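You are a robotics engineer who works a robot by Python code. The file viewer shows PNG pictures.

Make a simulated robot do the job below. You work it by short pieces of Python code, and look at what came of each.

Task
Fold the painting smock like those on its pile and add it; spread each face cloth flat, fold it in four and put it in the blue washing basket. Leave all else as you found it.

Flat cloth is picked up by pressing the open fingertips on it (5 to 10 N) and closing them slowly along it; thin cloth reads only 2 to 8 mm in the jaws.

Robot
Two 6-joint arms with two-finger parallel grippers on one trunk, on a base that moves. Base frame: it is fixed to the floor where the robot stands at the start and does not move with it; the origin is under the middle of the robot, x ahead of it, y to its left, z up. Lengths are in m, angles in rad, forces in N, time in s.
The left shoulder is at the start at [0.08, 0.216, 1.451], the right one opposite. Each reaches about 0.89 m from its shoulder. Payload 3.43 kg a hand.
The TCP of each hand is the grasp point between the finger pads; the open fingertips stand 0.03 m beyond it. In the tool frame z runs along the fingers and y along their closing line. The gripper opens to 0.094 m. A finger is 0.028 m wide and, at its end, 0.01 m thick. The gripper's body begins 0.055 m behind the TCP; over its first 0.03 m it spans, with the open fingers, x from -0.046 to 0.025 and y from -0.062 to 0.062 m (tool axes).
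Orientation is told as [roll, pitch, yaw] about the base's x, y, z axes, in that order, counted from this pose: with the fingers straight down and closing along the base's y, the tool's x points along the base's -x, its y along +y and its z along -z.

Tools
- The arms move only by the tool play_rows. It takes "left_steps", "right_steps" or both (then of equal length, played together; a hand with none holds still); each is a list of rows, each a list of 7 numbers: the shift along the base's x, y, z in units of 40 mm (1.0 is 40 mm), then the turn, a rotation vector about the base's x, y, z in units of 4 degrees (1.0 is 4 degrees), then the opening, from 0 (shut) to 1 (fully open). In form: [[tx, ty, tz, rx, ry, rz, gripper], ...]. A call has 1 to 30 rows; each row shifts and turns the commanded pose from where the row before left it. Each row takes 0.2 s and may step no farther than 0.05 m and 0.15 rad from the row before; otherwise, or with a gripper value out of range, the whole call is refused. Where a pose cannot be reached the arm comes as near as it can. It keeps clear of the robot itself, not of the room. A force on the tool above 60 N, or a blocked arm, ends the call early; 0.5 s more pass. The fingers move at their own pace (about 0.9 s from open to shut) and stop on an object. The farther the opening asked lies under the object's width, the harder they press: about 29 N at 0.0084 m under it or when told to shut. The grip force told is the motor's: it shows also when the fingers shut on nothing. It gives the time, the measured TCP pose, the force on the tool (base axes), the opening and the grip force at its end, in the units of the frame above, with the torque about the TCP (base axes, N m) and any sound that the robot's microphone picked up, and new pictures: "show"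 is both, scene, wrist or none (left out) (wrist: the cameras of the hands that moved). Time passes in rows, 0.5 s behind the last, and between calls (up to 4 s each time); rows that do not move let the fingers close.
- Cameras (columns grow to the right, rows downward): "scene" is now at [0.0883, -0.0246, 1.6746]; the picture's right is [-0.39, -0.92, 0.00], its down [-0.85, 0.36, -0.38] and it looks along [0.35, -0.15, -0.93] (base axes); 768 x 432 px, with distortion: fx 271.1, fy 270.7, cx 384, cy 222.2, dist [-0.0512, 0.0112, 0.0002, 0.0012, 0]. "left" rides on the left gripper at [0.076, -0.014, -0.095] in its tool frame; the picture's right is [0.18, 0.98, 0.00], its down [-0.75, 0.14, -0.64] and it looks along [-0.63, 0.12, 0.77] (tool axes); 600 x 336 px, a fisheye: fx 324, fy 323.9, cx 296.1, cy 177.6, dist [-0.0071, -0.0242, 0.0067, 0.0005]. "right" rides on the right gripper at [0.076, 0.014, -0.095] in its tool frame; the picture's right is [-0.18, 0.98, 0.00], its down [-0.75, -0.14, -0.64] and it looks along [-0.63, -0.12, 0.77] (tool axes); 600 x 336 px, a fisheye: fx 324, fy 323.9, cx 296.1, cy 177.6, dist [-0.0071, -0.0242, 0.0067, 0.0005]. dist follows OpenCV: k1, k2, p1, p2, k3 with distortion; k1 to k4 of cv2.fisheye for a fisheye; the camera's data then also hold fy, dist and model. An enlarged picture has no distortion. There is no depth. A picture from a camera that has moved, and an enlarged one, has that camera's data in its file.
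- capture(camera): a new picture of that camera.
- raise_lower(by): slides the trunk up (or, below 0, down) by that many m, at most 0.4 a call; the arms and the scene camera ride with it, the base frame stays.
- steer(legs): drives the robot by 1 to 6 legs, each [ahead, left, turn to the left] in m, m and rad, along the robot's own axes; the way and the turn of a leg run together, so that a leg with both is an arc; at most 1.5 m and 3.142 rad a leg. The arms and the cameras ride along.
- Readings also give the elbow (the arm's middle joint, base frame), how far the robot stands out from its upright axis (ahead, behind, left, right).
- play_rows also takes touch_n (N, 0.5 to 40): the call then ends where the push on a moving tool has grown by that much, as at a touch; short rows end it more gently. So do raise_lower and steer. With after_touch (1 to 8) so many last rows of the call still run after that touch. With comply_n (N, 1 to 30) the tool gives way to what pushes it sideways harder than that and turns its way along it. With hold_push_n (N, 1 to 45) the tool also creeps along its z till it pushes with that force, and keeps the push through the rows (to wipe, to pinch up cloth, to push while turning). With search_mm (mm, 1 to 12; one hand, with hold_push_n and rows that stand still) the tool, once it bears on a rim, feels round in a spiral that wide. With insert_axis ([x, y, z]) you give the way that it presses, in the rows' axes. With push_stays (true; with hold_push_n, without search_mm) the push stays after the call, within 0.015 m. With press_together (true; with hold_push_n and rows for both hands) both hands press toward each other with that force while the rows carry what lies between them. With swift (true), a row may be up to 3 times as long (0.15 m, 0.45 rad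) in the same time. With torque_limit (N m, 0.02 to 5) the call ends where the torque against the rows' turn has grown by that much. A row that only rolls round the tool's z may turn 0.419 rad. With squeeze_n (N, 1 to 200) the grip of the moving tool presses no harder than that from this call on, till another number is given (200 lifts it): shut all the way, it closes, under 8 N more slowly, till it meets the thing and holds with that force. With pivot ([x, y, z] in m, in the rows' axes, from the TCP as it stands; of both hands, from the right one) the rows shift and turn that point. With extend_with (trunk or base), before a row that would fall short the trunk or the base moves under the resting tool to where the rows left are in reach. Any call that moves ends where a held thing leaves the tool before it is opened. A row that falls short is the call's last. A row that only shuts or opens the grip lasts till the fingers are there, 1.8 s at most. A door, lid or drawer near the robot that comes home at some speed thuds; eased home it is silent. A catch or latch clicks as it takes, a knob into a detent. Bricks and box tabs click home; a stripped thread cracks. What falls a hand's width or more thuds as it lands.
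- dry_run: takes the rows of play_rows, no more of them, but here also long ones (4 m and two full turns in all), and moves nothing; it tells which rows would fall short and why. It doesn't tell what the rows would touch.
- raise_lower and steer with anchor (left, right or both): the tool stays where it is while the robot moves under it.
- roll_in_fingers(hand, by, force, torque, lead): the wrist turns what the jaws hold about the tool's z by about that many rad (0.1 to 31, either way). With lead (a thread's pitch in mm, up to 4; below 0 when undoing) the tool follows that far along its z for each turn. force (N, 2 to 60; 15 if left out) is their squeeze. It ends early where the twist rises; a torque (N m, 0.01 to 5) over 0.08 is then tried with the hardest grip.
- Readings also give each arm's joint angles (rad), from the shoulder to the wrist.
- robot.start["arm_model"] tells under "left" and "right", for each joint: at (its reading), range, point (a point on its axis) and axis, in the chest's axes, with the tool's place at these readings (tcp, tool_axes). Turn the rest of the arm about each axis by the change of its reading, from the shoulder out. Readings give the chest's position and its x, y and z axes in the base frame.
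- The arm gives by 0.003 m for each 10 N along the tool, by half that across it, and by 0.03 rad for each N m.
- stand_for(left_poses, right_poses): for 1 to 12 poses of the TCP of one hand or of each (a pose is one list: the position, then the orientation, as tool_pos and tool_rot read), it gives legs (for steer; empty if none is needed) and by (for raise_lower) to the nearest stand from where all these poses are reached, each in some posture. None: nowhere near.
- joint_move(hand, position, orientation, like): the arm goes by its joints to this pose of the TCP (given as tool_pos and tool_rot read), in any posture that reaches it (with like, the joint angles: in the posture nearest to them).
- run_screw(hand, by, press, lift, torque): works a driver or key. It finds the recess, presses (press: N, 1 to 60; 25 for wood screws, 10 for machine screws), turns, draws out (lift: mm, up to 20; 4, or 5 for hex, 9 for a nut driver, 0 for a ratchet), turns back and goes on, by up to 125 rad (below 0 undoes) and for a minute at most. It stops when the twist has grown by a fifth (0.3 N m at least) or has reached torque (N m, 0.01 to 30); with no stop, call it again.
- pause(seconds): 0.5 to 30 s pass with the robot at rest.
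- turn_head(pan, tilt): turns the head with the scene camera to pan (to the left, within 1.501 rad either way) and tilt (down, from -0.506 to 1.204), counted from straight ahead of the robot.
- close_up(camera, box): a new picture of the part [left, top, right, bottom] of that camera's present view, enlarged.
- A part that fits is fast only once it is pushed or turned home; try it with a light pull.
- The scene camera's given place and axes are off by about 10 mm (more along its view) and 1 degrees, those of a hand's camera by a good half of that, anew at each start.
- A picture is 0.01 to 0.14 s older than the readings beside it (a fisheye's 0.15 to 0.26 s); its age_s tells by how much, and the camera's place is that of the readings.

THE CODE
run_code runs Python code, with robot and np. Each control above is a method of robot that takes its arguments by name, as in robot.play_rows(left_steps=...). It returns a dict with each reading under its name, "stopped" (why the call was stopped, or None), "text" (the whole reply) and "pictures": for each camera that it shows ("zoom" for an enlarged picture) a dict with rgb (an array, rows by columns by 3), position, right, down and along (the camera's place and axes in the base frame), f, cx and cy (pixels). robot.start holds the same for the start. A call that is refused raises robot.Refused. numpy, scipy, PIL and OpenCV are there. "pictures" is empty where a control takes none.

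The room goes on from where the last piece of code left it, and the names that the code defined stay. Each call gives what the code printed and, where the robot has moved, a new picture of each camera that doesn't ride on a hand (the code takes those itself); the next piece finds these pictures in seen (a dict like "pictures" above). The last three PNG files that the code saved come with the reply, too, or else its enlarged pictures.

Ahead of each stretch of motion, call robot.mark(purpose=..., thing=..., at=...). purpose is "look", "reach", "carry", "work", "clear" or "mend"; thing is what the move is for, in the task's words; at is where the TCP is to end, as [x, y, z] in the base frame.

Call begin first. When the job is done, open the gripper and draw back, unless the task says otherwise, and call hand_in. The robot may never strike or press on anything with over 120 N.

Request:
begin()

```text
The code runs in /workdir/runs/start0.
t: 0.0
left_tool_pos: [0.4908, 0.136, 0.9242]
left_tool_rot: [0.0, 0.0, 0.002]
left_contact_force: [0.0, 0.0, 0.0]
left_moment: [0.0, 0.0, 0.0]
left_gripper_width: 0.0941
left_grasp_force: 0.1
left_joint angles: [-0.192, 0.176, 0.0, 1.6, 0.0, -1.777, 0.192]
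left_elbow: [0.178, 0.197, 1.101]
right_tool_pos: [0.372, -0.2721, 0.9772]
right_tool_rot: [0.0, -0.002, 0.002]
right_contact_force: [0.0, 0.0, 0.0]
right_moment: [0.0, 0.0, 0.0]
right_gripper_width: 0.0941
right_grasp_force: 0.0
right_joint angles: [0.19, -0.126, 0.0, 2.115, 0.0, -1.988, -0.192]
right_elbow: [0.072, -0.214, 1.087]
trunk travel left (down, up): [-0.783, 0.057]
robot x, y, heading: [0.0013, 0.0003, 0.002]
stands out: [0.54, 0.33, 0.3, 0.33]
chest position: [0.0003, 0.0, 1.4512]
chest axes: [[1.0, 0.0, -0.0002], [0.0, 1.0, 0.0], [0.0002, 0.0, 1.0]]
head pan, tilt: [-0.4, 1.182]
at 0 s; pictures: scene
```

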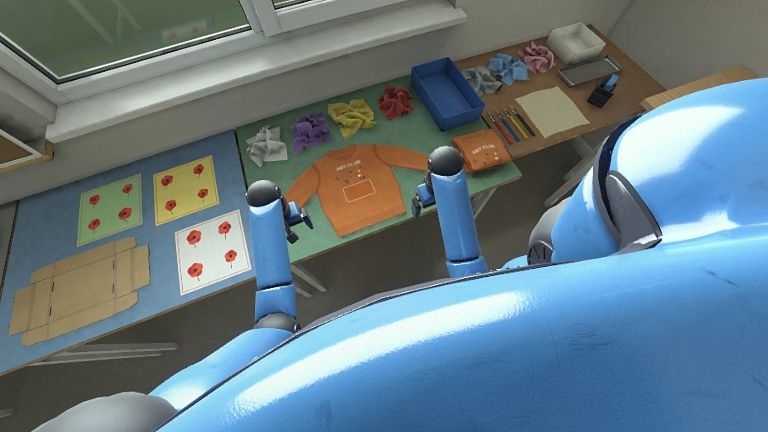

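```python
print(robot.start.keys())
for k,v in robot.start.items():
    if k not in('pictures','text'): print(k,v)
p=robot.start['pictures']['scene']; print({k:v for k,v in p.items() if k!='rgb'})
a=robot.close_up(camera='scene',box=[230,80,430,250])
b=robot.close_up(camera='scene',box=[400,20,640,180])
c=robot.close_up(camera='scene',box=[440,115,530,185])
```

```text
dict_keys(['stopped', 'text', 't', 'left_tool_pos', 'left_tool_rot', 'left_contact_force', 'left_moment', 'left_gripper_width', 'left_grasp_force', 'left_joint angles', 'left_elbow', 'right_tool_pos', 'right_tool_rot', 'right_contact_force', 'right_moment', 'right_gripper_width', 'right_grasp_force', 'right_joint angles', 'right_elbow', 'trunk travel left (down, up)', 'robot x, y, heading', 'stands out', 'chest position', 'chest axes', 'head pan, tilt', 'pictures', 'arm_model'])
stopped None
t 0.0
left_tool_pos [0.4908, 0.136, 0.9242]
left_tool_rot [0.0, 0.0, 0.002]
left_contact_force [0.0, 0.0, 0.0]
left_moment [0.0, 0.0, 0.0]
left_gripper_width 0.0941
left_grasp_force 0.1
left_joint angles [-0.192, 0.176, 0.0, 1.6, 0.0, -1.777, 0.192]
left_elbow [0.178, 0.197, 1.101]
right_tool_pos [0.372, -0.2721, 0.9772]
right_tool_rot [0.0, -0.002, 0.002]
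right_contact_force [0.0, 0.0, 0.0]
right_moment [0.0, 0.0, 0.0]
right_gripper_width 0.0941
right_grasp_force 0.0
right_joint angles [0.19, -0.126, 0.0, 2.115, 0.0, -1.988, -0.192]
right_elbow [0.072, -0.214, 1.087]
trunk travel left (down, up) [-0.783, 0.057]
robot x, y, heading [0.0013, 0.0003, 0.002]
stands out [0.54, 0.33, 0.3, 0.33]
chest position [0.0003, 0.0, 1.4512]
chest axes [[1.0, 0.0, -0.0002], [0.0, 1.0, 0.0], [0.0002, 0.0, 1.0]]
head pan, tilt [-0.4, 1.182]
arm_model {'left': {'at': [-0.19146, 0.17628, 0.0, 1.59977, 0.00017, -1.77657, 0.19268], 'range': [[-1.8675, 1.8675], [-1.15192, 2.16421], [0.0, 0.0], [0.03491, 2.56563], [-2.86234, 2.86234], [-2.00713, 2.00713], [-3.00197, 3.00197]], 'point': [[0.0797, 0.2157, 0.1021], [0.0797, 0.2157, 0.0002], [0.0985, 0.212, -0.1068], [0.178, 0.1966, -0.3501], [0.283, 0.1762, -0.3656], [0.4906, 0.136, -0.3216], [0.4905, 0.136, -0.3916]], 'axis': [[-0.0002, 0.0, 1.0], [-0.1904, -0.9817, 0.0], [0.0, 0.0, 0.0], [-0.1904, -0.9817, 0.0], [-0.9611, 0.1864, -0.2039], [-0.1904, -0.9817, 0.0001], [0.0005, 0.0, 1.0]], 'slides': [False, False, False, False, False, False, False], 'tcp': [0.4905, 0.136, -0.5266], 'tool_axes': [[-1.0, -0.0011, 0.0005], [-0.0011, 1.0, 0.0], [-0.0005, 0.0, -1.0]]}, 'right': {'at': [0.19094, -0.12497, 0.0, 2.11447, -0.00035, -1.98723, -0.19268], 'range': [[-1.8675, 1.8675], [-1.15192, 2.16421], [0.0, 0.0], [0.03491, 2.56563], [-2.86234, 2.86234], [-2.00713, 2.00713], [-3.00197, 3.00197]], 'point': [[0.0797, -0.2156, 0.1021], [0.0797, -0.2156, 0.0002], [0.0665, -0.213, -0.1077], [0.0715, -0.214, -0.364], [0.1775, -0.2345, -0.3565], [0.3711, -0.2719, -0.2686], [0.3713, -0.272, -0.3386]], 'axis': [[0.0002, 0.0, -1.0], [-0.1897, -0.9818, 0.0], [0.0, 0.0, 0.0], [-0.1897, -0.9818, 0.0], [0.8969, -0.1733, 0.4068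], [-0.1899, -0.9818, 0.0004], [0.0024, -0.0008, -1.0]], 'slides': [False, False, False, False, False, False, False], 'tcp': [0.3716, -0.2721, -0.4736], 'tool_axes': [[-1.0, -0.0017, -0.0024], [-0.0017, 1.0, -0.0008], [0.0024, -0.0008, -1.0]]}}
{'position': array([ 0.0883, -0.0246,  1.6746]), 'right': array([-0.3891, -0.9212,  0.    ]), 'down': array([-0.8524,  0.36  , -0.3793]), 'along': array([ 0.3494, -0.1476, -0.9253]), 'f': 271.1, 'cx': 384.0, 'cy': 222.2, 'fy': 270.7, 'dist': array([-0.0512,  0.0112,  0.0002,  0.0012,  0.    ]), 'model': 'radial', 'age_s': 0.018}
at 0 s; pictures: 002_zoom.png, 003_zoom.png, 004_zoom.png
```

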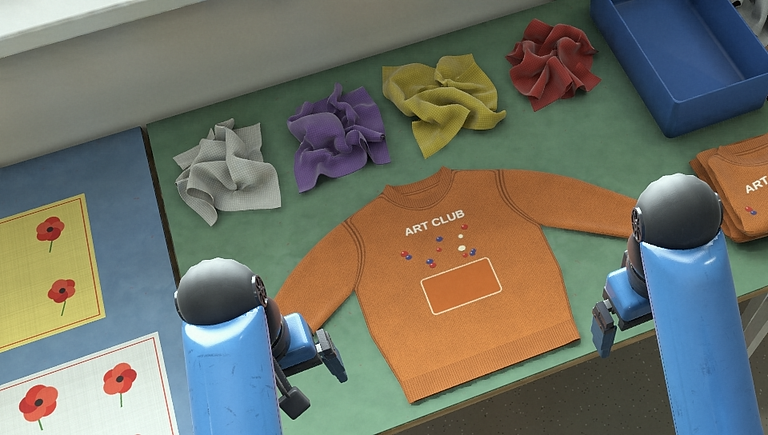

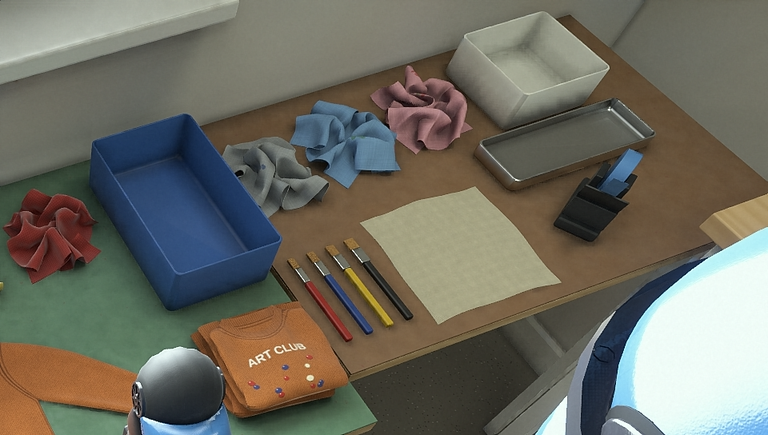

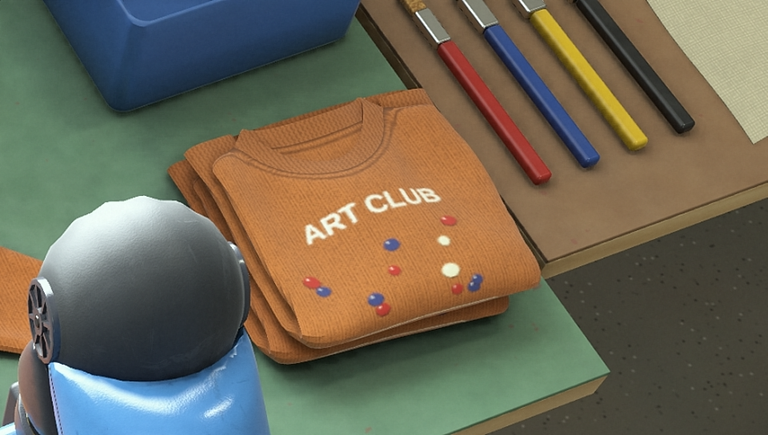

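```python
a=robot.close_up(camera='scene',box=[240,105,340,175])
b=robot.close_up(camera='scene',box=[320,80,420,145])
c=robot.close_up(camera='scene',box=[455,35,565,105])
```

```text
at 0 s; pictures: 005_zoom.png, 006_zoom.png, 007_zoom.png
```

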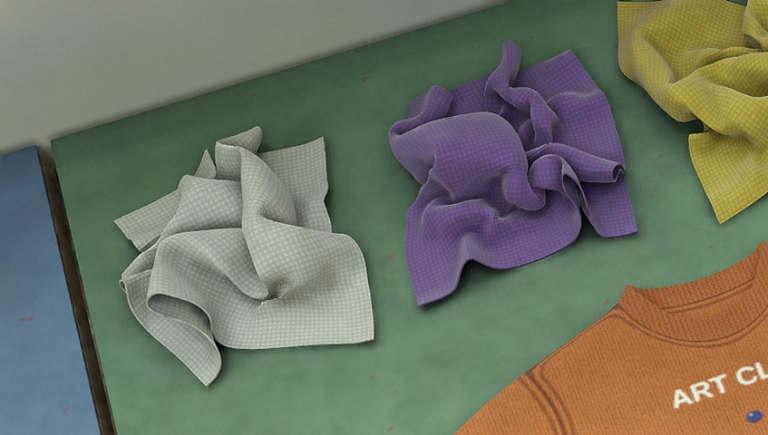

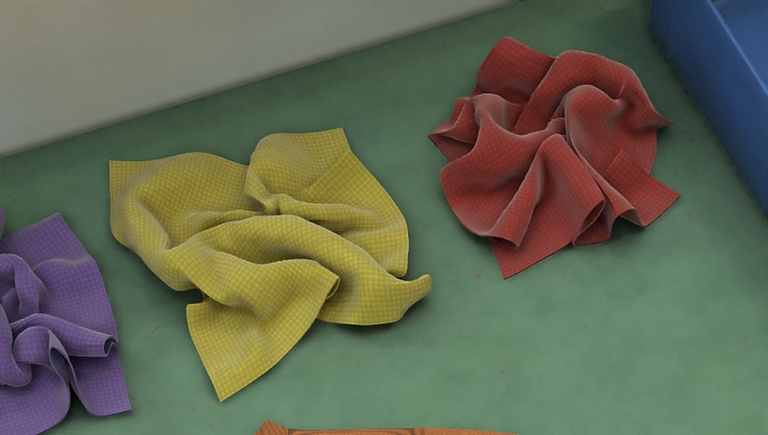

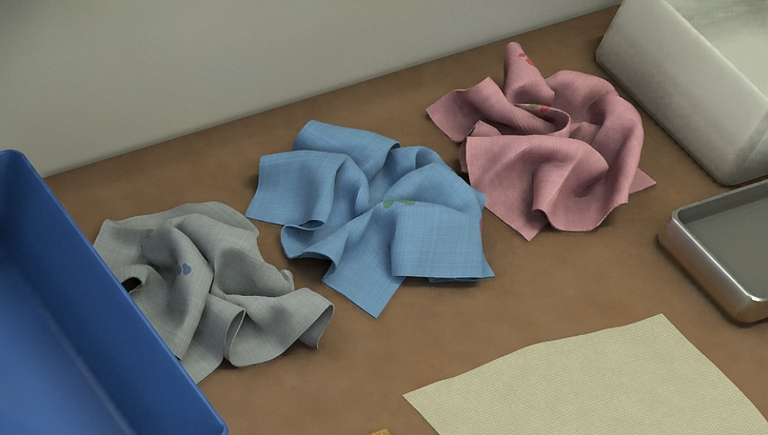

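```python
a=robot.close_up(camera='scene',box=[280,135,440,245])
b=robot.close_up(camera='scene',box=[500,70,620,145])
c=robot.close_up(camera='scene',box=[0,140,270,350])
```

```text
at 0 s; pictures: 008_zoom.png, 009_zoom.png, 010_zoom.png
```

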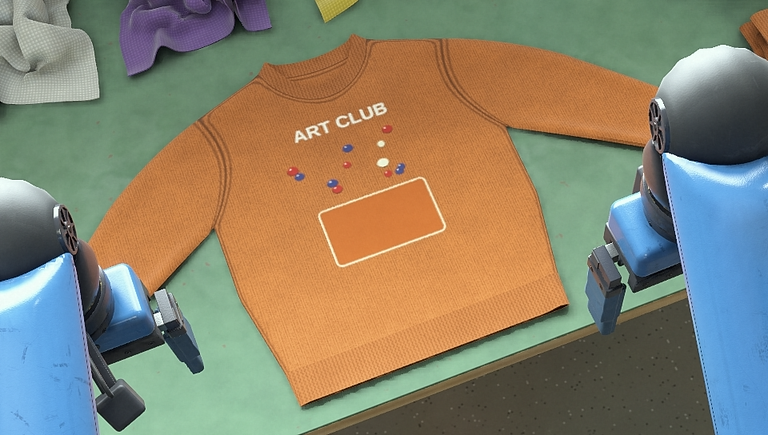

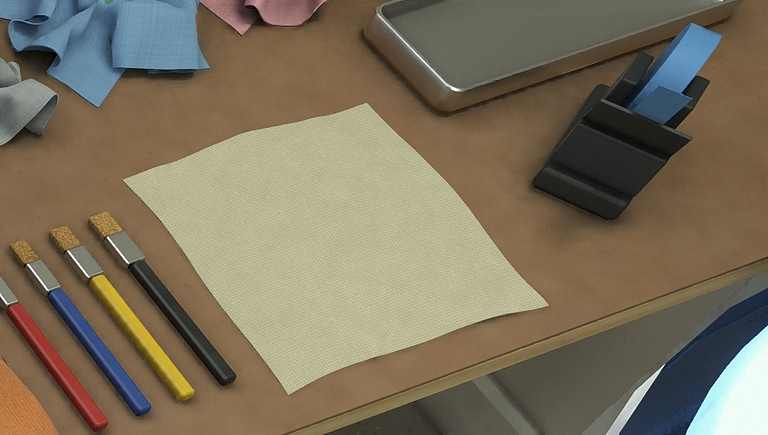

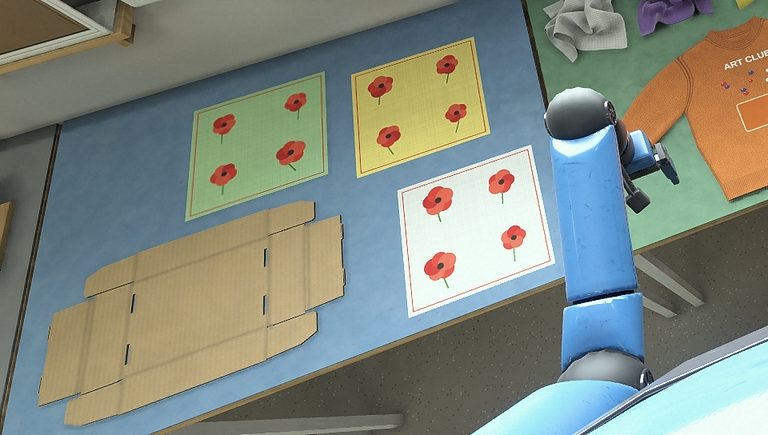

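```python
import cv2, os
from PIL import Image
def save(p,name):
    Image.fromarray(p['rgb']).save(name)
L0=robot.capture(camera='left')['pictures']['left']
R0=robot.capture(camera='right')['pictures']['right']
S0=robot.capture(camera='scene')['pictures']['scene']
for p in (L0,R0,S0): print({k:v for k,v in p.items() if k!='rgb'})
Image.fromarray(L0['rgb']).resize((1200,672),Image.LANCZOS).save('l0.png')
Image.fromarray(R0['rgb']).resize((1200,672),Image.LANCZOS).save('r0.png')
Image.fromarray(S0['rgb']).resize((1536,864),Image.LANCZOS).save('s0.png')
print(os.getcwd())
```

```text
{'position': array([0.4151, 0.1214, 1.019 ]), 'right': array([-1.855e-01,  9.826e-01, -2.000e-04]), 'down': array([0.7548, 0.1426, 0.6403]), 'along': array([ 0.6292,  0.1186, -0.7681]), 'f': 324.0, 'cx': 296.1, 'cy': 177.6, 'fy': 323.9, 'dist': array([-0.0071, -0.0242,  0.0067,  0.0005]), 'model': 'fisheye', 'age_s': 0.211}
{'position': array([ 0.2949, -0.2579,  1.0728]), 'right': array([ 0.1819,  0.9833, -0.0013]), 'down': array([ 0.7535, -0.1386,  0.6427]), 'along': array([ 0.6318, -0.1179, -0.7661]), 'f': 324.0, 'cx': 296.1, 'cy': 177.6, 'fy': 323.9, 'dist': array([-0.0071, -0.0242,  0.0067,  0.0005]), 'model': 'fisheye', 'age_s': 0.255}
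{'position': array([ 0.0883, -0.0246,  1.6746]), 'right': array([-0.3891, -0.9212,  0.    ]), 'down': array([-0.8524,  0.36  , -0.3793]), 'along': array([ 0.3494, -0.1476, -0.9253]), 'f': 271.1, 'cx': 384.0, 'cy': 222.2, 'fy': 270.7, 'dist': array([-0.0512,  0.0112,  0.0002,  0.0012,  0.    ]), 'model': 'radial', 'age_s': 0.018}
/workdir/runs/start0
at 0 s; pictures: l0.png, r0.png, s0.png
```

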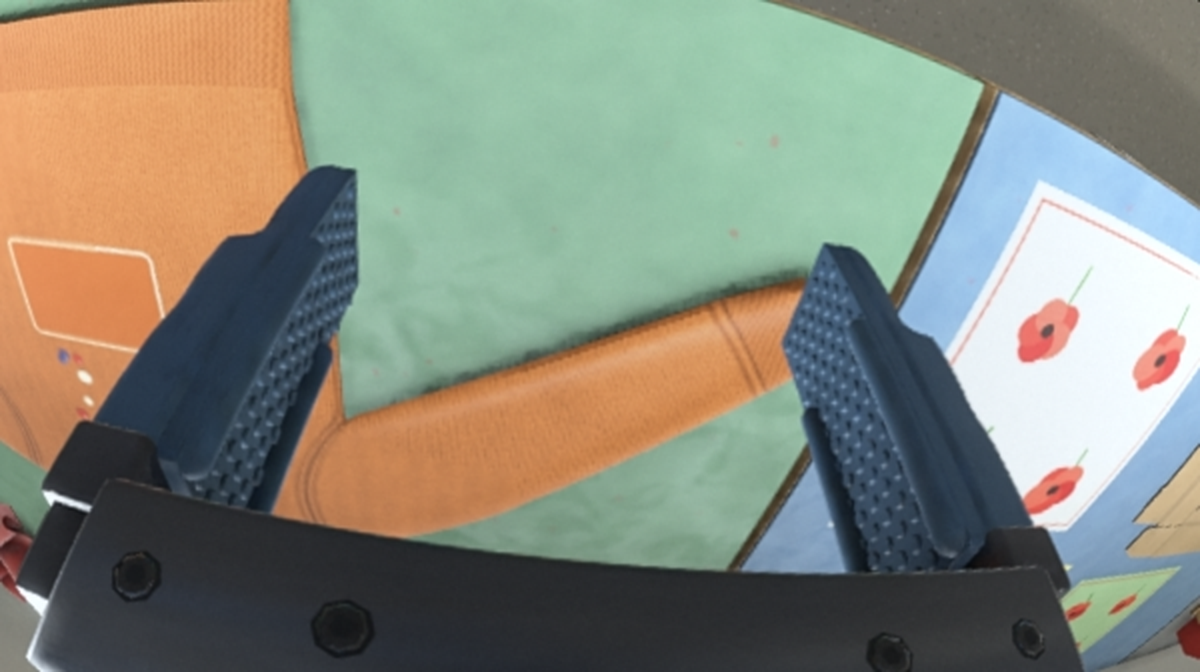

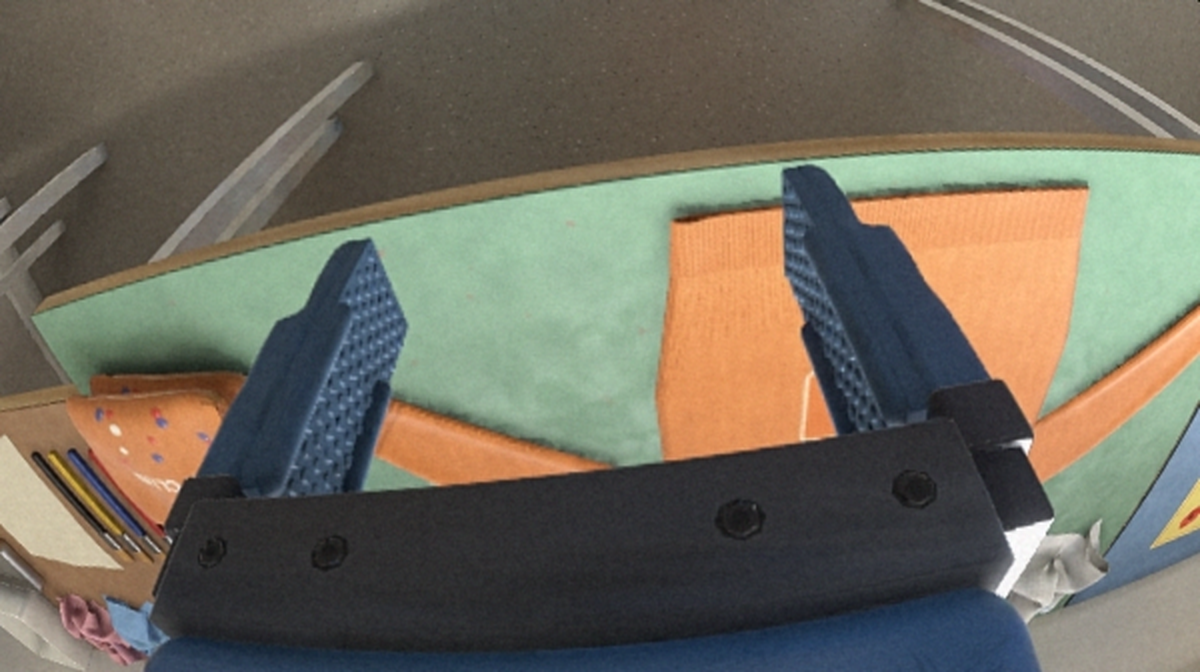

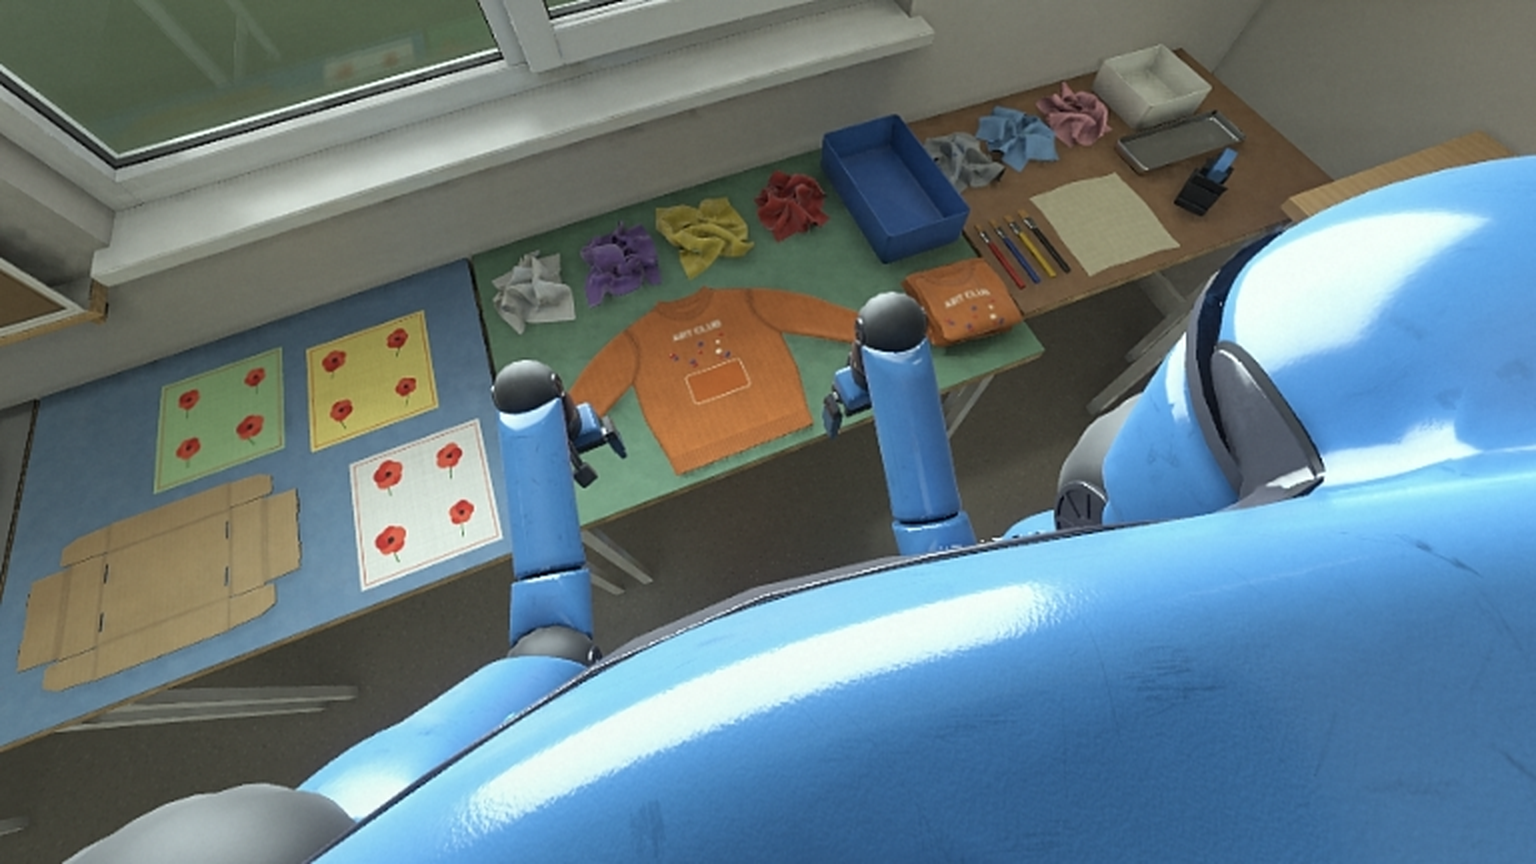

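```python
def ray(p,u,v):
    pts=np.array([[[u,v]]],float)
    K=np.array([[p['f'],0,p['cx']],[0,p.get('fy',p['f']),p['cy']],[0,0,1]])
    m=p.get('model')
    if m=='fisheye': n=cv2.fisheye.undistortPoints(pts,K,np.array(p['dist']))[0,0]
    elif 'dist' in p and p['dist'] is not None: n=cv2.undistortPointsIter(pts,K,np.array(p['dist']),None,None,(3,100,1e-9))[0,0]
    else: n=np.array([(u-p['cx'])/p['f'],(v-p['cy'])/p['f']])
    d=n[0]*np.array(p['right'])+n[1]*np.array(p['down'])+np.array(p['along'])
    return np.array(p['position']),d/np.linalg.norm(d)
def hit(p,u,v,z):
    o,d=ray(p,u,v); return o+d*(z-o[2])/d[2]
def proj(p,P):
    P=np.atleast_2d(np.array(P,float))-np.array(p['position'])
    X=P@np.array(p['right']);Y=P@np.array(p['down']);Z=P@np.array(p['along'])
    m=p.get('model')
    if m=='fisheye':
        r=np.hypot(X,Y)+1e-12; th=np.arctan2(r,Z); k=p['dist']
        td=th*(1+k[0]*th**2+k[1]*th**4+k[2]*th**6+k[3]*th**8); x=td*X/r;y=td*Y/r
        bad=th>1.35
    else:
        Zs=np.where(Z>1e-3,Z,1e-3); x=X/Zs;y=Y/Zs; bad=Z<=1e-3
        if 'dist' in p and p['dist'] is not None:
            k1,k2,p1,p2,k3=p['dist']; r2=x*x+y*y; s=1+k1*r2+k2*r2**2+k3*r2**3
            bad|=r2>4.5
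            x,y=x*s+2*p1*x*y+p2*(r2+2*x*x), y*s+p1*(r2+2*y*y)+2*p2*x*y
    u=p['f']*x+p['cx']; v=p.get('fy',p['f'])*y+p['cy']
    u=np.where(bad,-1e4,u);v=np.where(bad,-1e4,v)
    return np.stack([u,v],1)
def tri(*obs):
    A=np.zeros((3,3));b=np.zeros(3);rs=[]
    for p,u,v in obs:
        o,d=ray(p,u,v);M=np.eye(3)-np.outer(d,d);A+=M;b+=M@o;rs.append((o,M))
    X=np.linalg.solve(A,b)
    return X.round(4),[round(float(np.linalg.norm(M@(X-o))),4) for o,M in rs]
# hem left corner: scene(677,474)/2 ; right cam (1088,188)/2
print('hemL',tri((S0,677/2,474/2),(R0,1088/2,188/2)))
print('hemR',tri((S0,812/2,425/2),(R0,672/2,221/2)))
print('armpitL',tri((S0,634/2,388/2),(L0,345/2,420/2)))
print('pocket LB',tri((S0,697/2,406/2),(L0,152/2,256/2)))
print('pocket RB',tri((S0,751/2,384/2),(L0,10/2,240/2)))
print('table corner R',tri((S0,1043/2,349/2),(R0,31/2,317/2)))
print('napkin',tri((S0,503/2,540/2),(L0,1039/2,181/2)))
```

```text
hemL (array([ 0.44  , -0.0011,  0.7973]), [0.0097, 0.0097])
hemR (array([ 0.4161, -0.2453,  0.8369]), [0.0081, 0.0081])
armpitL (array([0.626 , 0.0324, 0.8122]), [0.0202, 0.0202])
pocket LB (array([ 0.5688, -0.0729,  0.7769]), [0.0182, 0.0182])
pocket RB (array([ 0.5686, -0.1842,  0.7803]), [0.0159, 0.0159])
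table corner R (array([ 0.421 , -0.7599,  0.7554]), [0.0087, 0.0087])
napkin (array([0.4461, 0.3097, 0.8057]), [0.0163, 0.0163])
at 0 s; pictures: none, as the robot has not moved
```

```python
from PIL import ImageDraw
def ortho(p,z,x0,x1,y0,y1,res=0.001,grid=0.05,name=None,marks=None):
    # image: up = +x, left = +y
    xs=np.arange(x1,x0,-res); ys=np.arange(y1,y0,-res)
    Y,X=np.meshgrid(ys,xs)
    uv=proj(p,np.stack([X.ravel(),Y.ravel(),np.full(X.size,z)],1)).astype(np.float32)
    im=cv2.remap(np.ascontiguousarray(p['rgb']),uv[:,0].reshape(X.shape),uv[:,1].reshape(X.shape),cv2.INTER_CUBIC)
    if name is None: return im
    return annotate(im,x0,x1,y0,y1,res,grid,name,marks)
def annotate(im,x0,x1,y0,y1,res,grid,name,marks=None):
    I=Image.fromarray(im).convert('RGBA'); O=Image.new('RGBA',I.size,(0,0,0,0)); D=ImageDraw.Draw(O)
    if grid:
        for x in np.arange(np.ceil(x0/grid)*grid,x1,grid):
            r=(x1-x)/res; D.line([(0,r),(I.size[0],r)],fill=(255,255,255,60)); D.text((2,r-11),'%.2f'%x,fill=(255,255,0,255))
        for y in np.arange(np.ceil(y0/grid)*grid,y1,grid):
            c=(y1-y)/res; D.line([(c,0),(c,I.size[1])],fill=(255,255,255,60)); D.text((c+2,2),'%.2f'%y,fill=(0,255,255,255))
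    for m in (marks or []):
        c=(y1-m[1])/res; r=(x1-m[0])/res; D.ellipse([c-3,r-3,c+3,r+3],outline=(255,0,255,255),width=2)
    Image.alpha_composite(I,O).convert('RGB').save(name)
for p,n in((S0,'os.png'),(L0,'ol.png'),(R0,'or.png')):
    ortho(p,0.78,0.3,1.05,-0.85,0.45,0.001,0.05,n)
```

```text
at 0 s; pictures: os.png, ol.png, or.png
```

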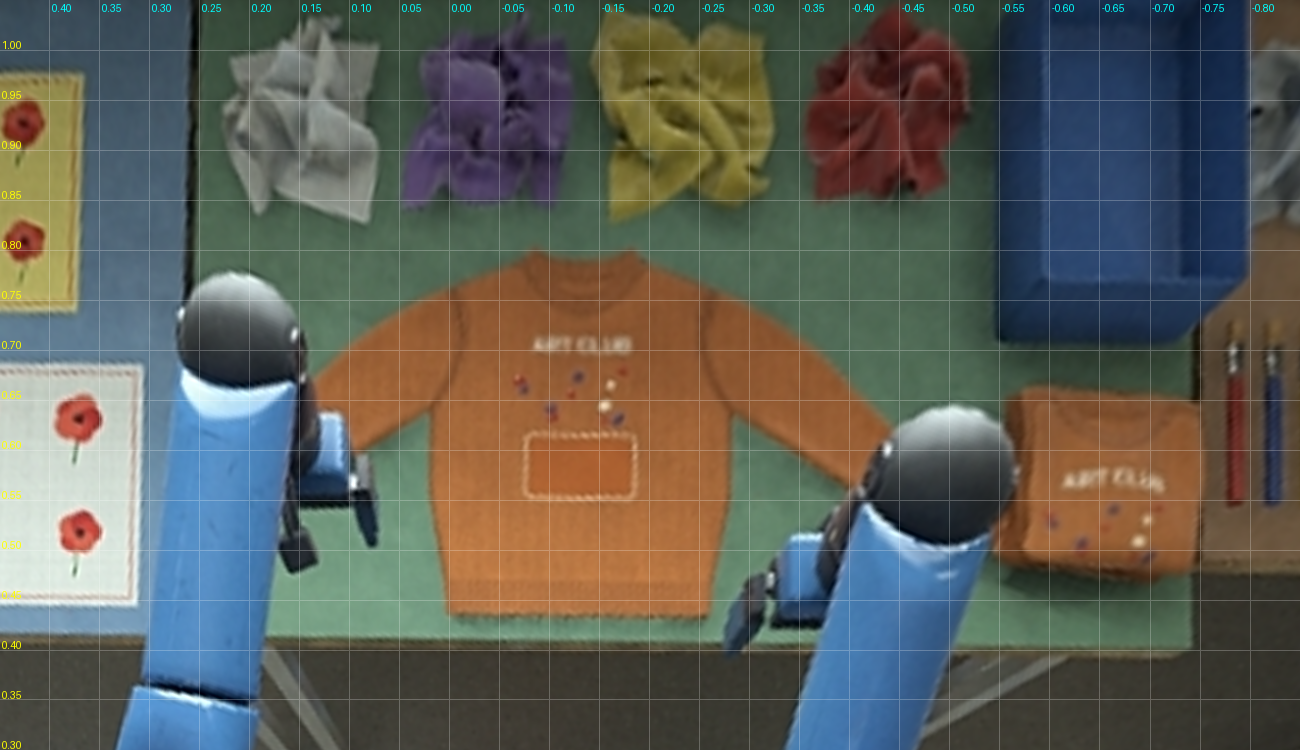

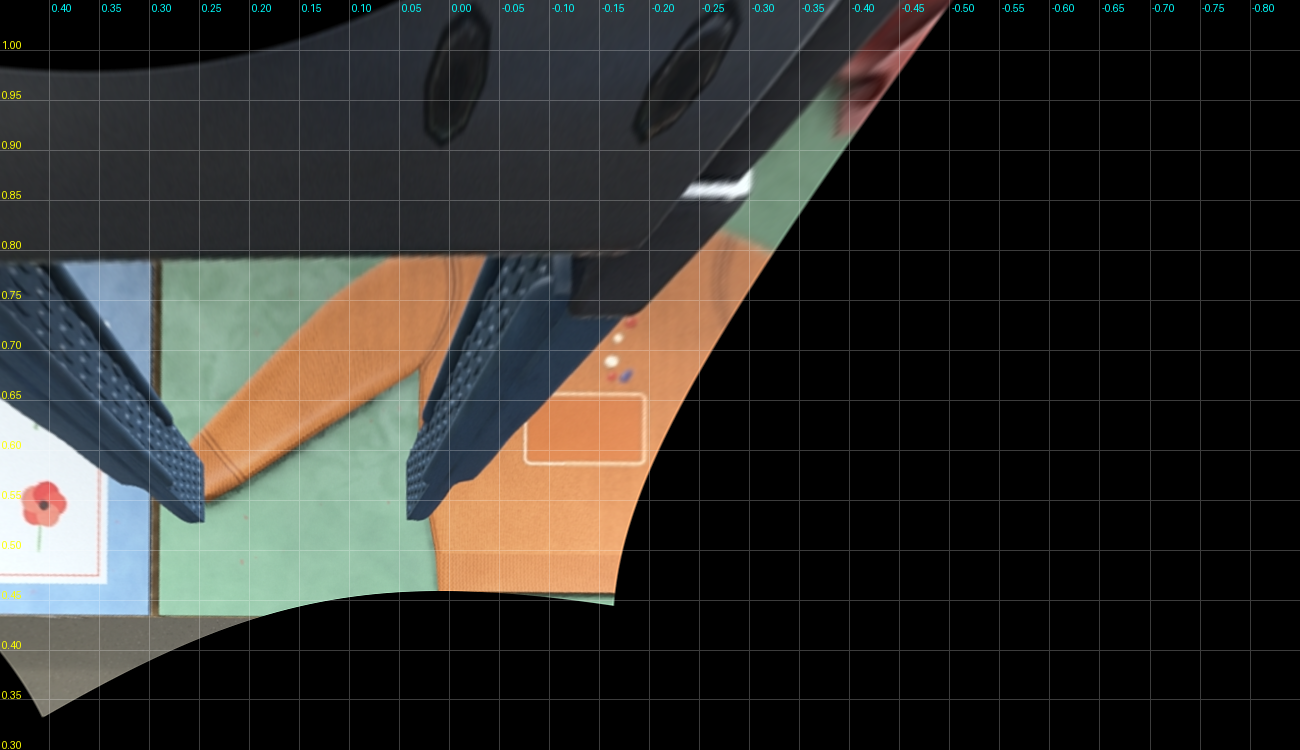

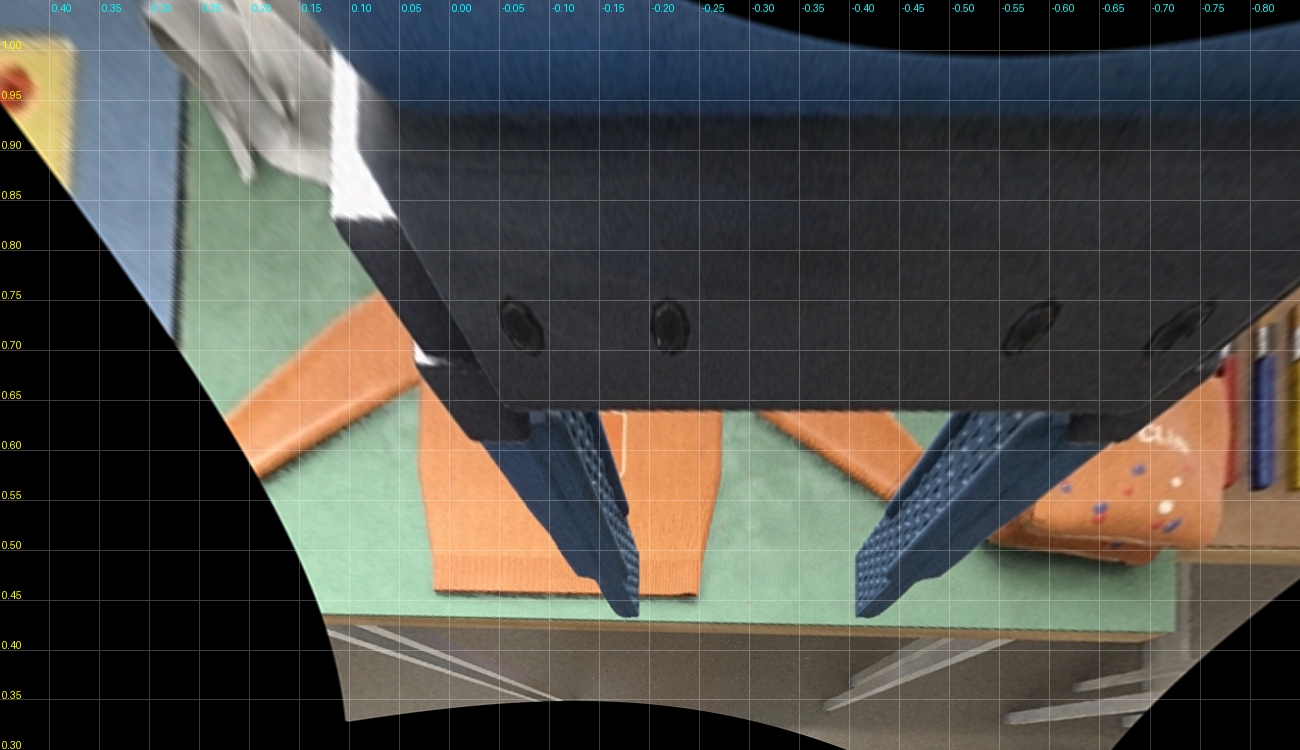

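```python
def zoom(cam,box):
    return robot.close_up(camera=cam,box=[int(b) for b in box])['pictures']['zoom']
z=zoom('scene',[280,135,440,245]); print({k:v for k,v in z.items() if k!='rgb'},z['rgb'].shape)
zs=z
zl=zoom('scene',[160,170,310,300])
zr=zoom('scene',[410,110,560,210])
ortho(zs,0.78,0.38,0.82,-0.45,0.15,0.0005,0.05,'os.png')
ortho(L0,0.78,0.38,0.82,-0.25,0.45,0.0005,0.05,'ol.png')
ortho(R0,0.78,0.38,0.82,-0.8,0.25,0.0007,0.05,'or.png')
```

```text
{'position': array([ 0.0883, -0.0246,  1.6746]), 'right': array([-0.3891, -0.9212,  0.    ]), 'down': array([-0.8524,  0.36  , -0.3793]), 'along': array([ 0.3494, -0.1476, -0.9253]), 'f': 1056.8, 'cx': 479.7, 'cy': 345.3, 'age_s': 0.018} (435, 768, 3)
at 0 s; pictures: os.png, ol.png, or.png
```

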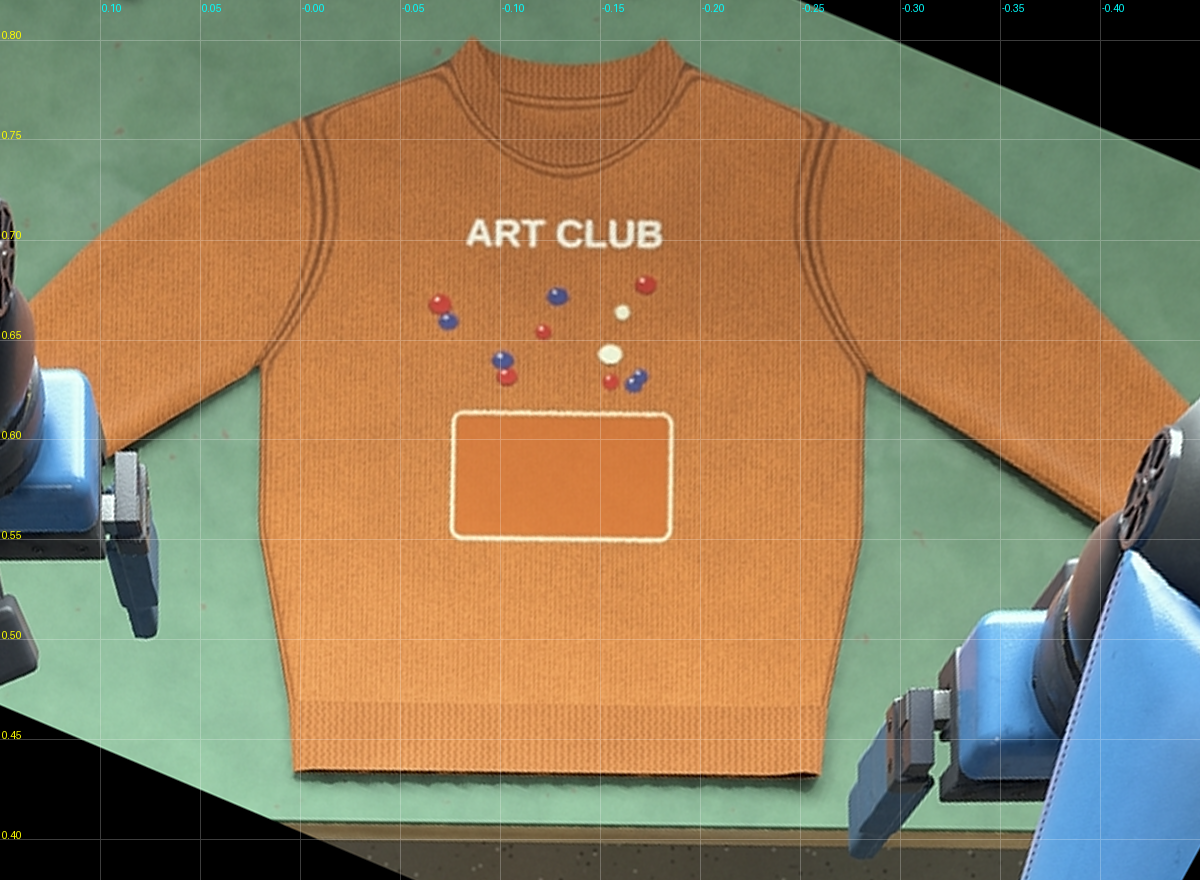

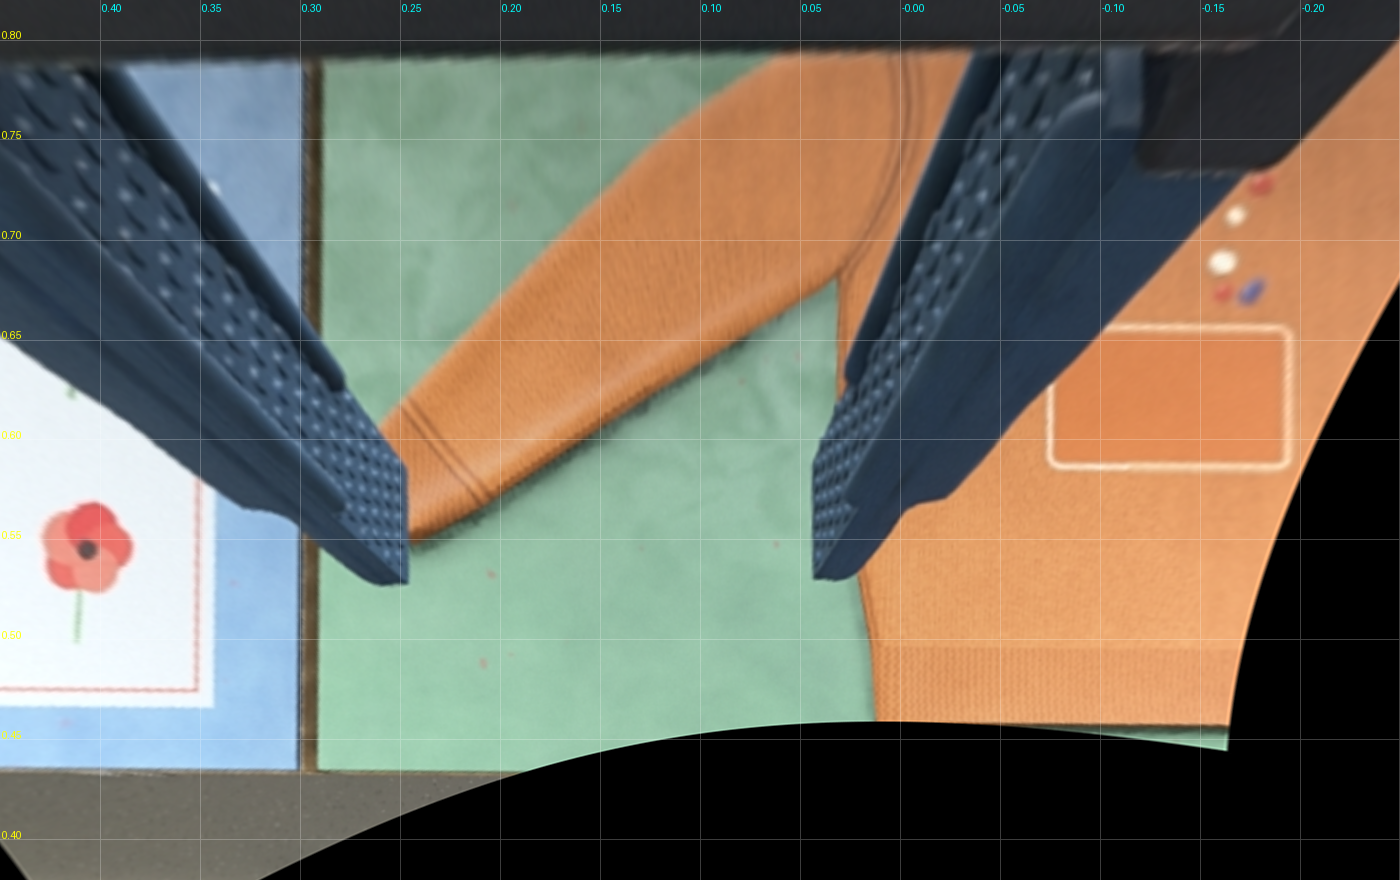

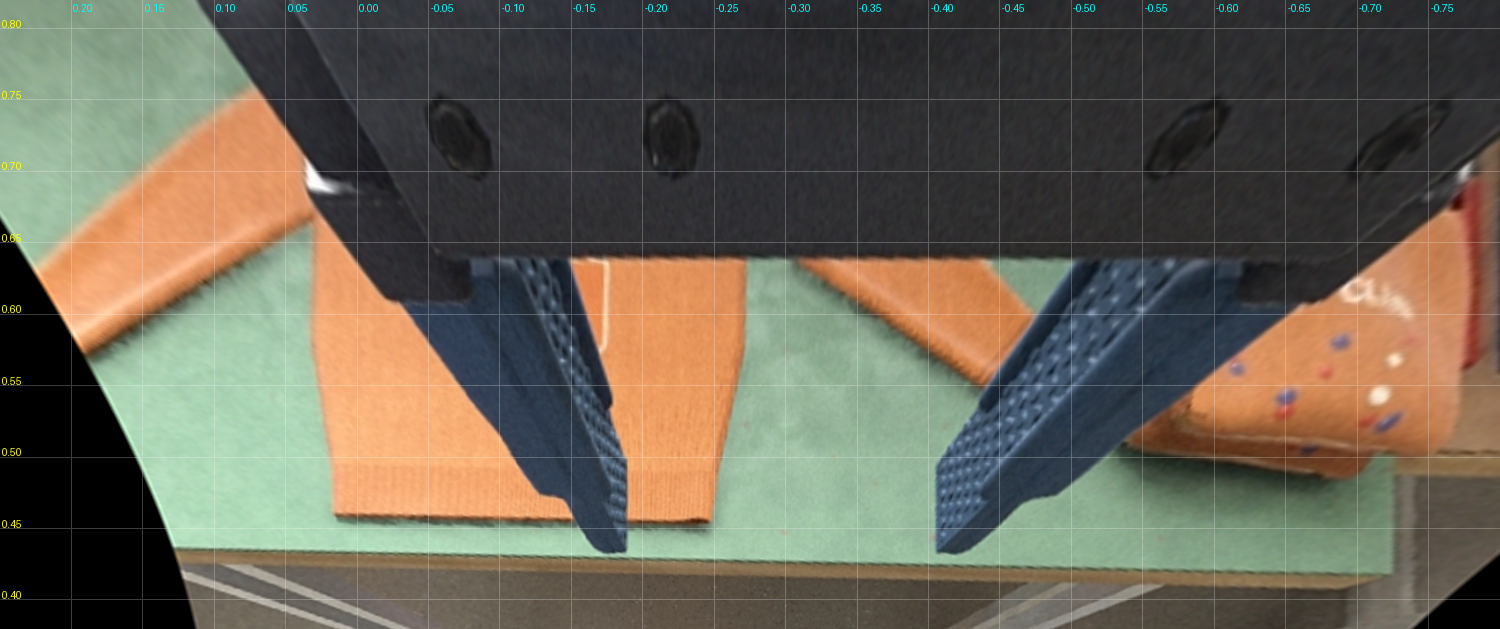

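```python
ortho(zl,0.78,0.38,0.82,0.1,0.6,0.0005,0.05,'os.png')
ortho(zr,0.78,0.38,0.82,-0.9,-0.3,0.0005,0.05,'os2.png')
ortho(L0,0.78,0.38,0.82,0.2,0.7,0.0005,0.05,'ol.png')
```

```text
at 0 s; pictures: os.png, os2.png, ol.png
```

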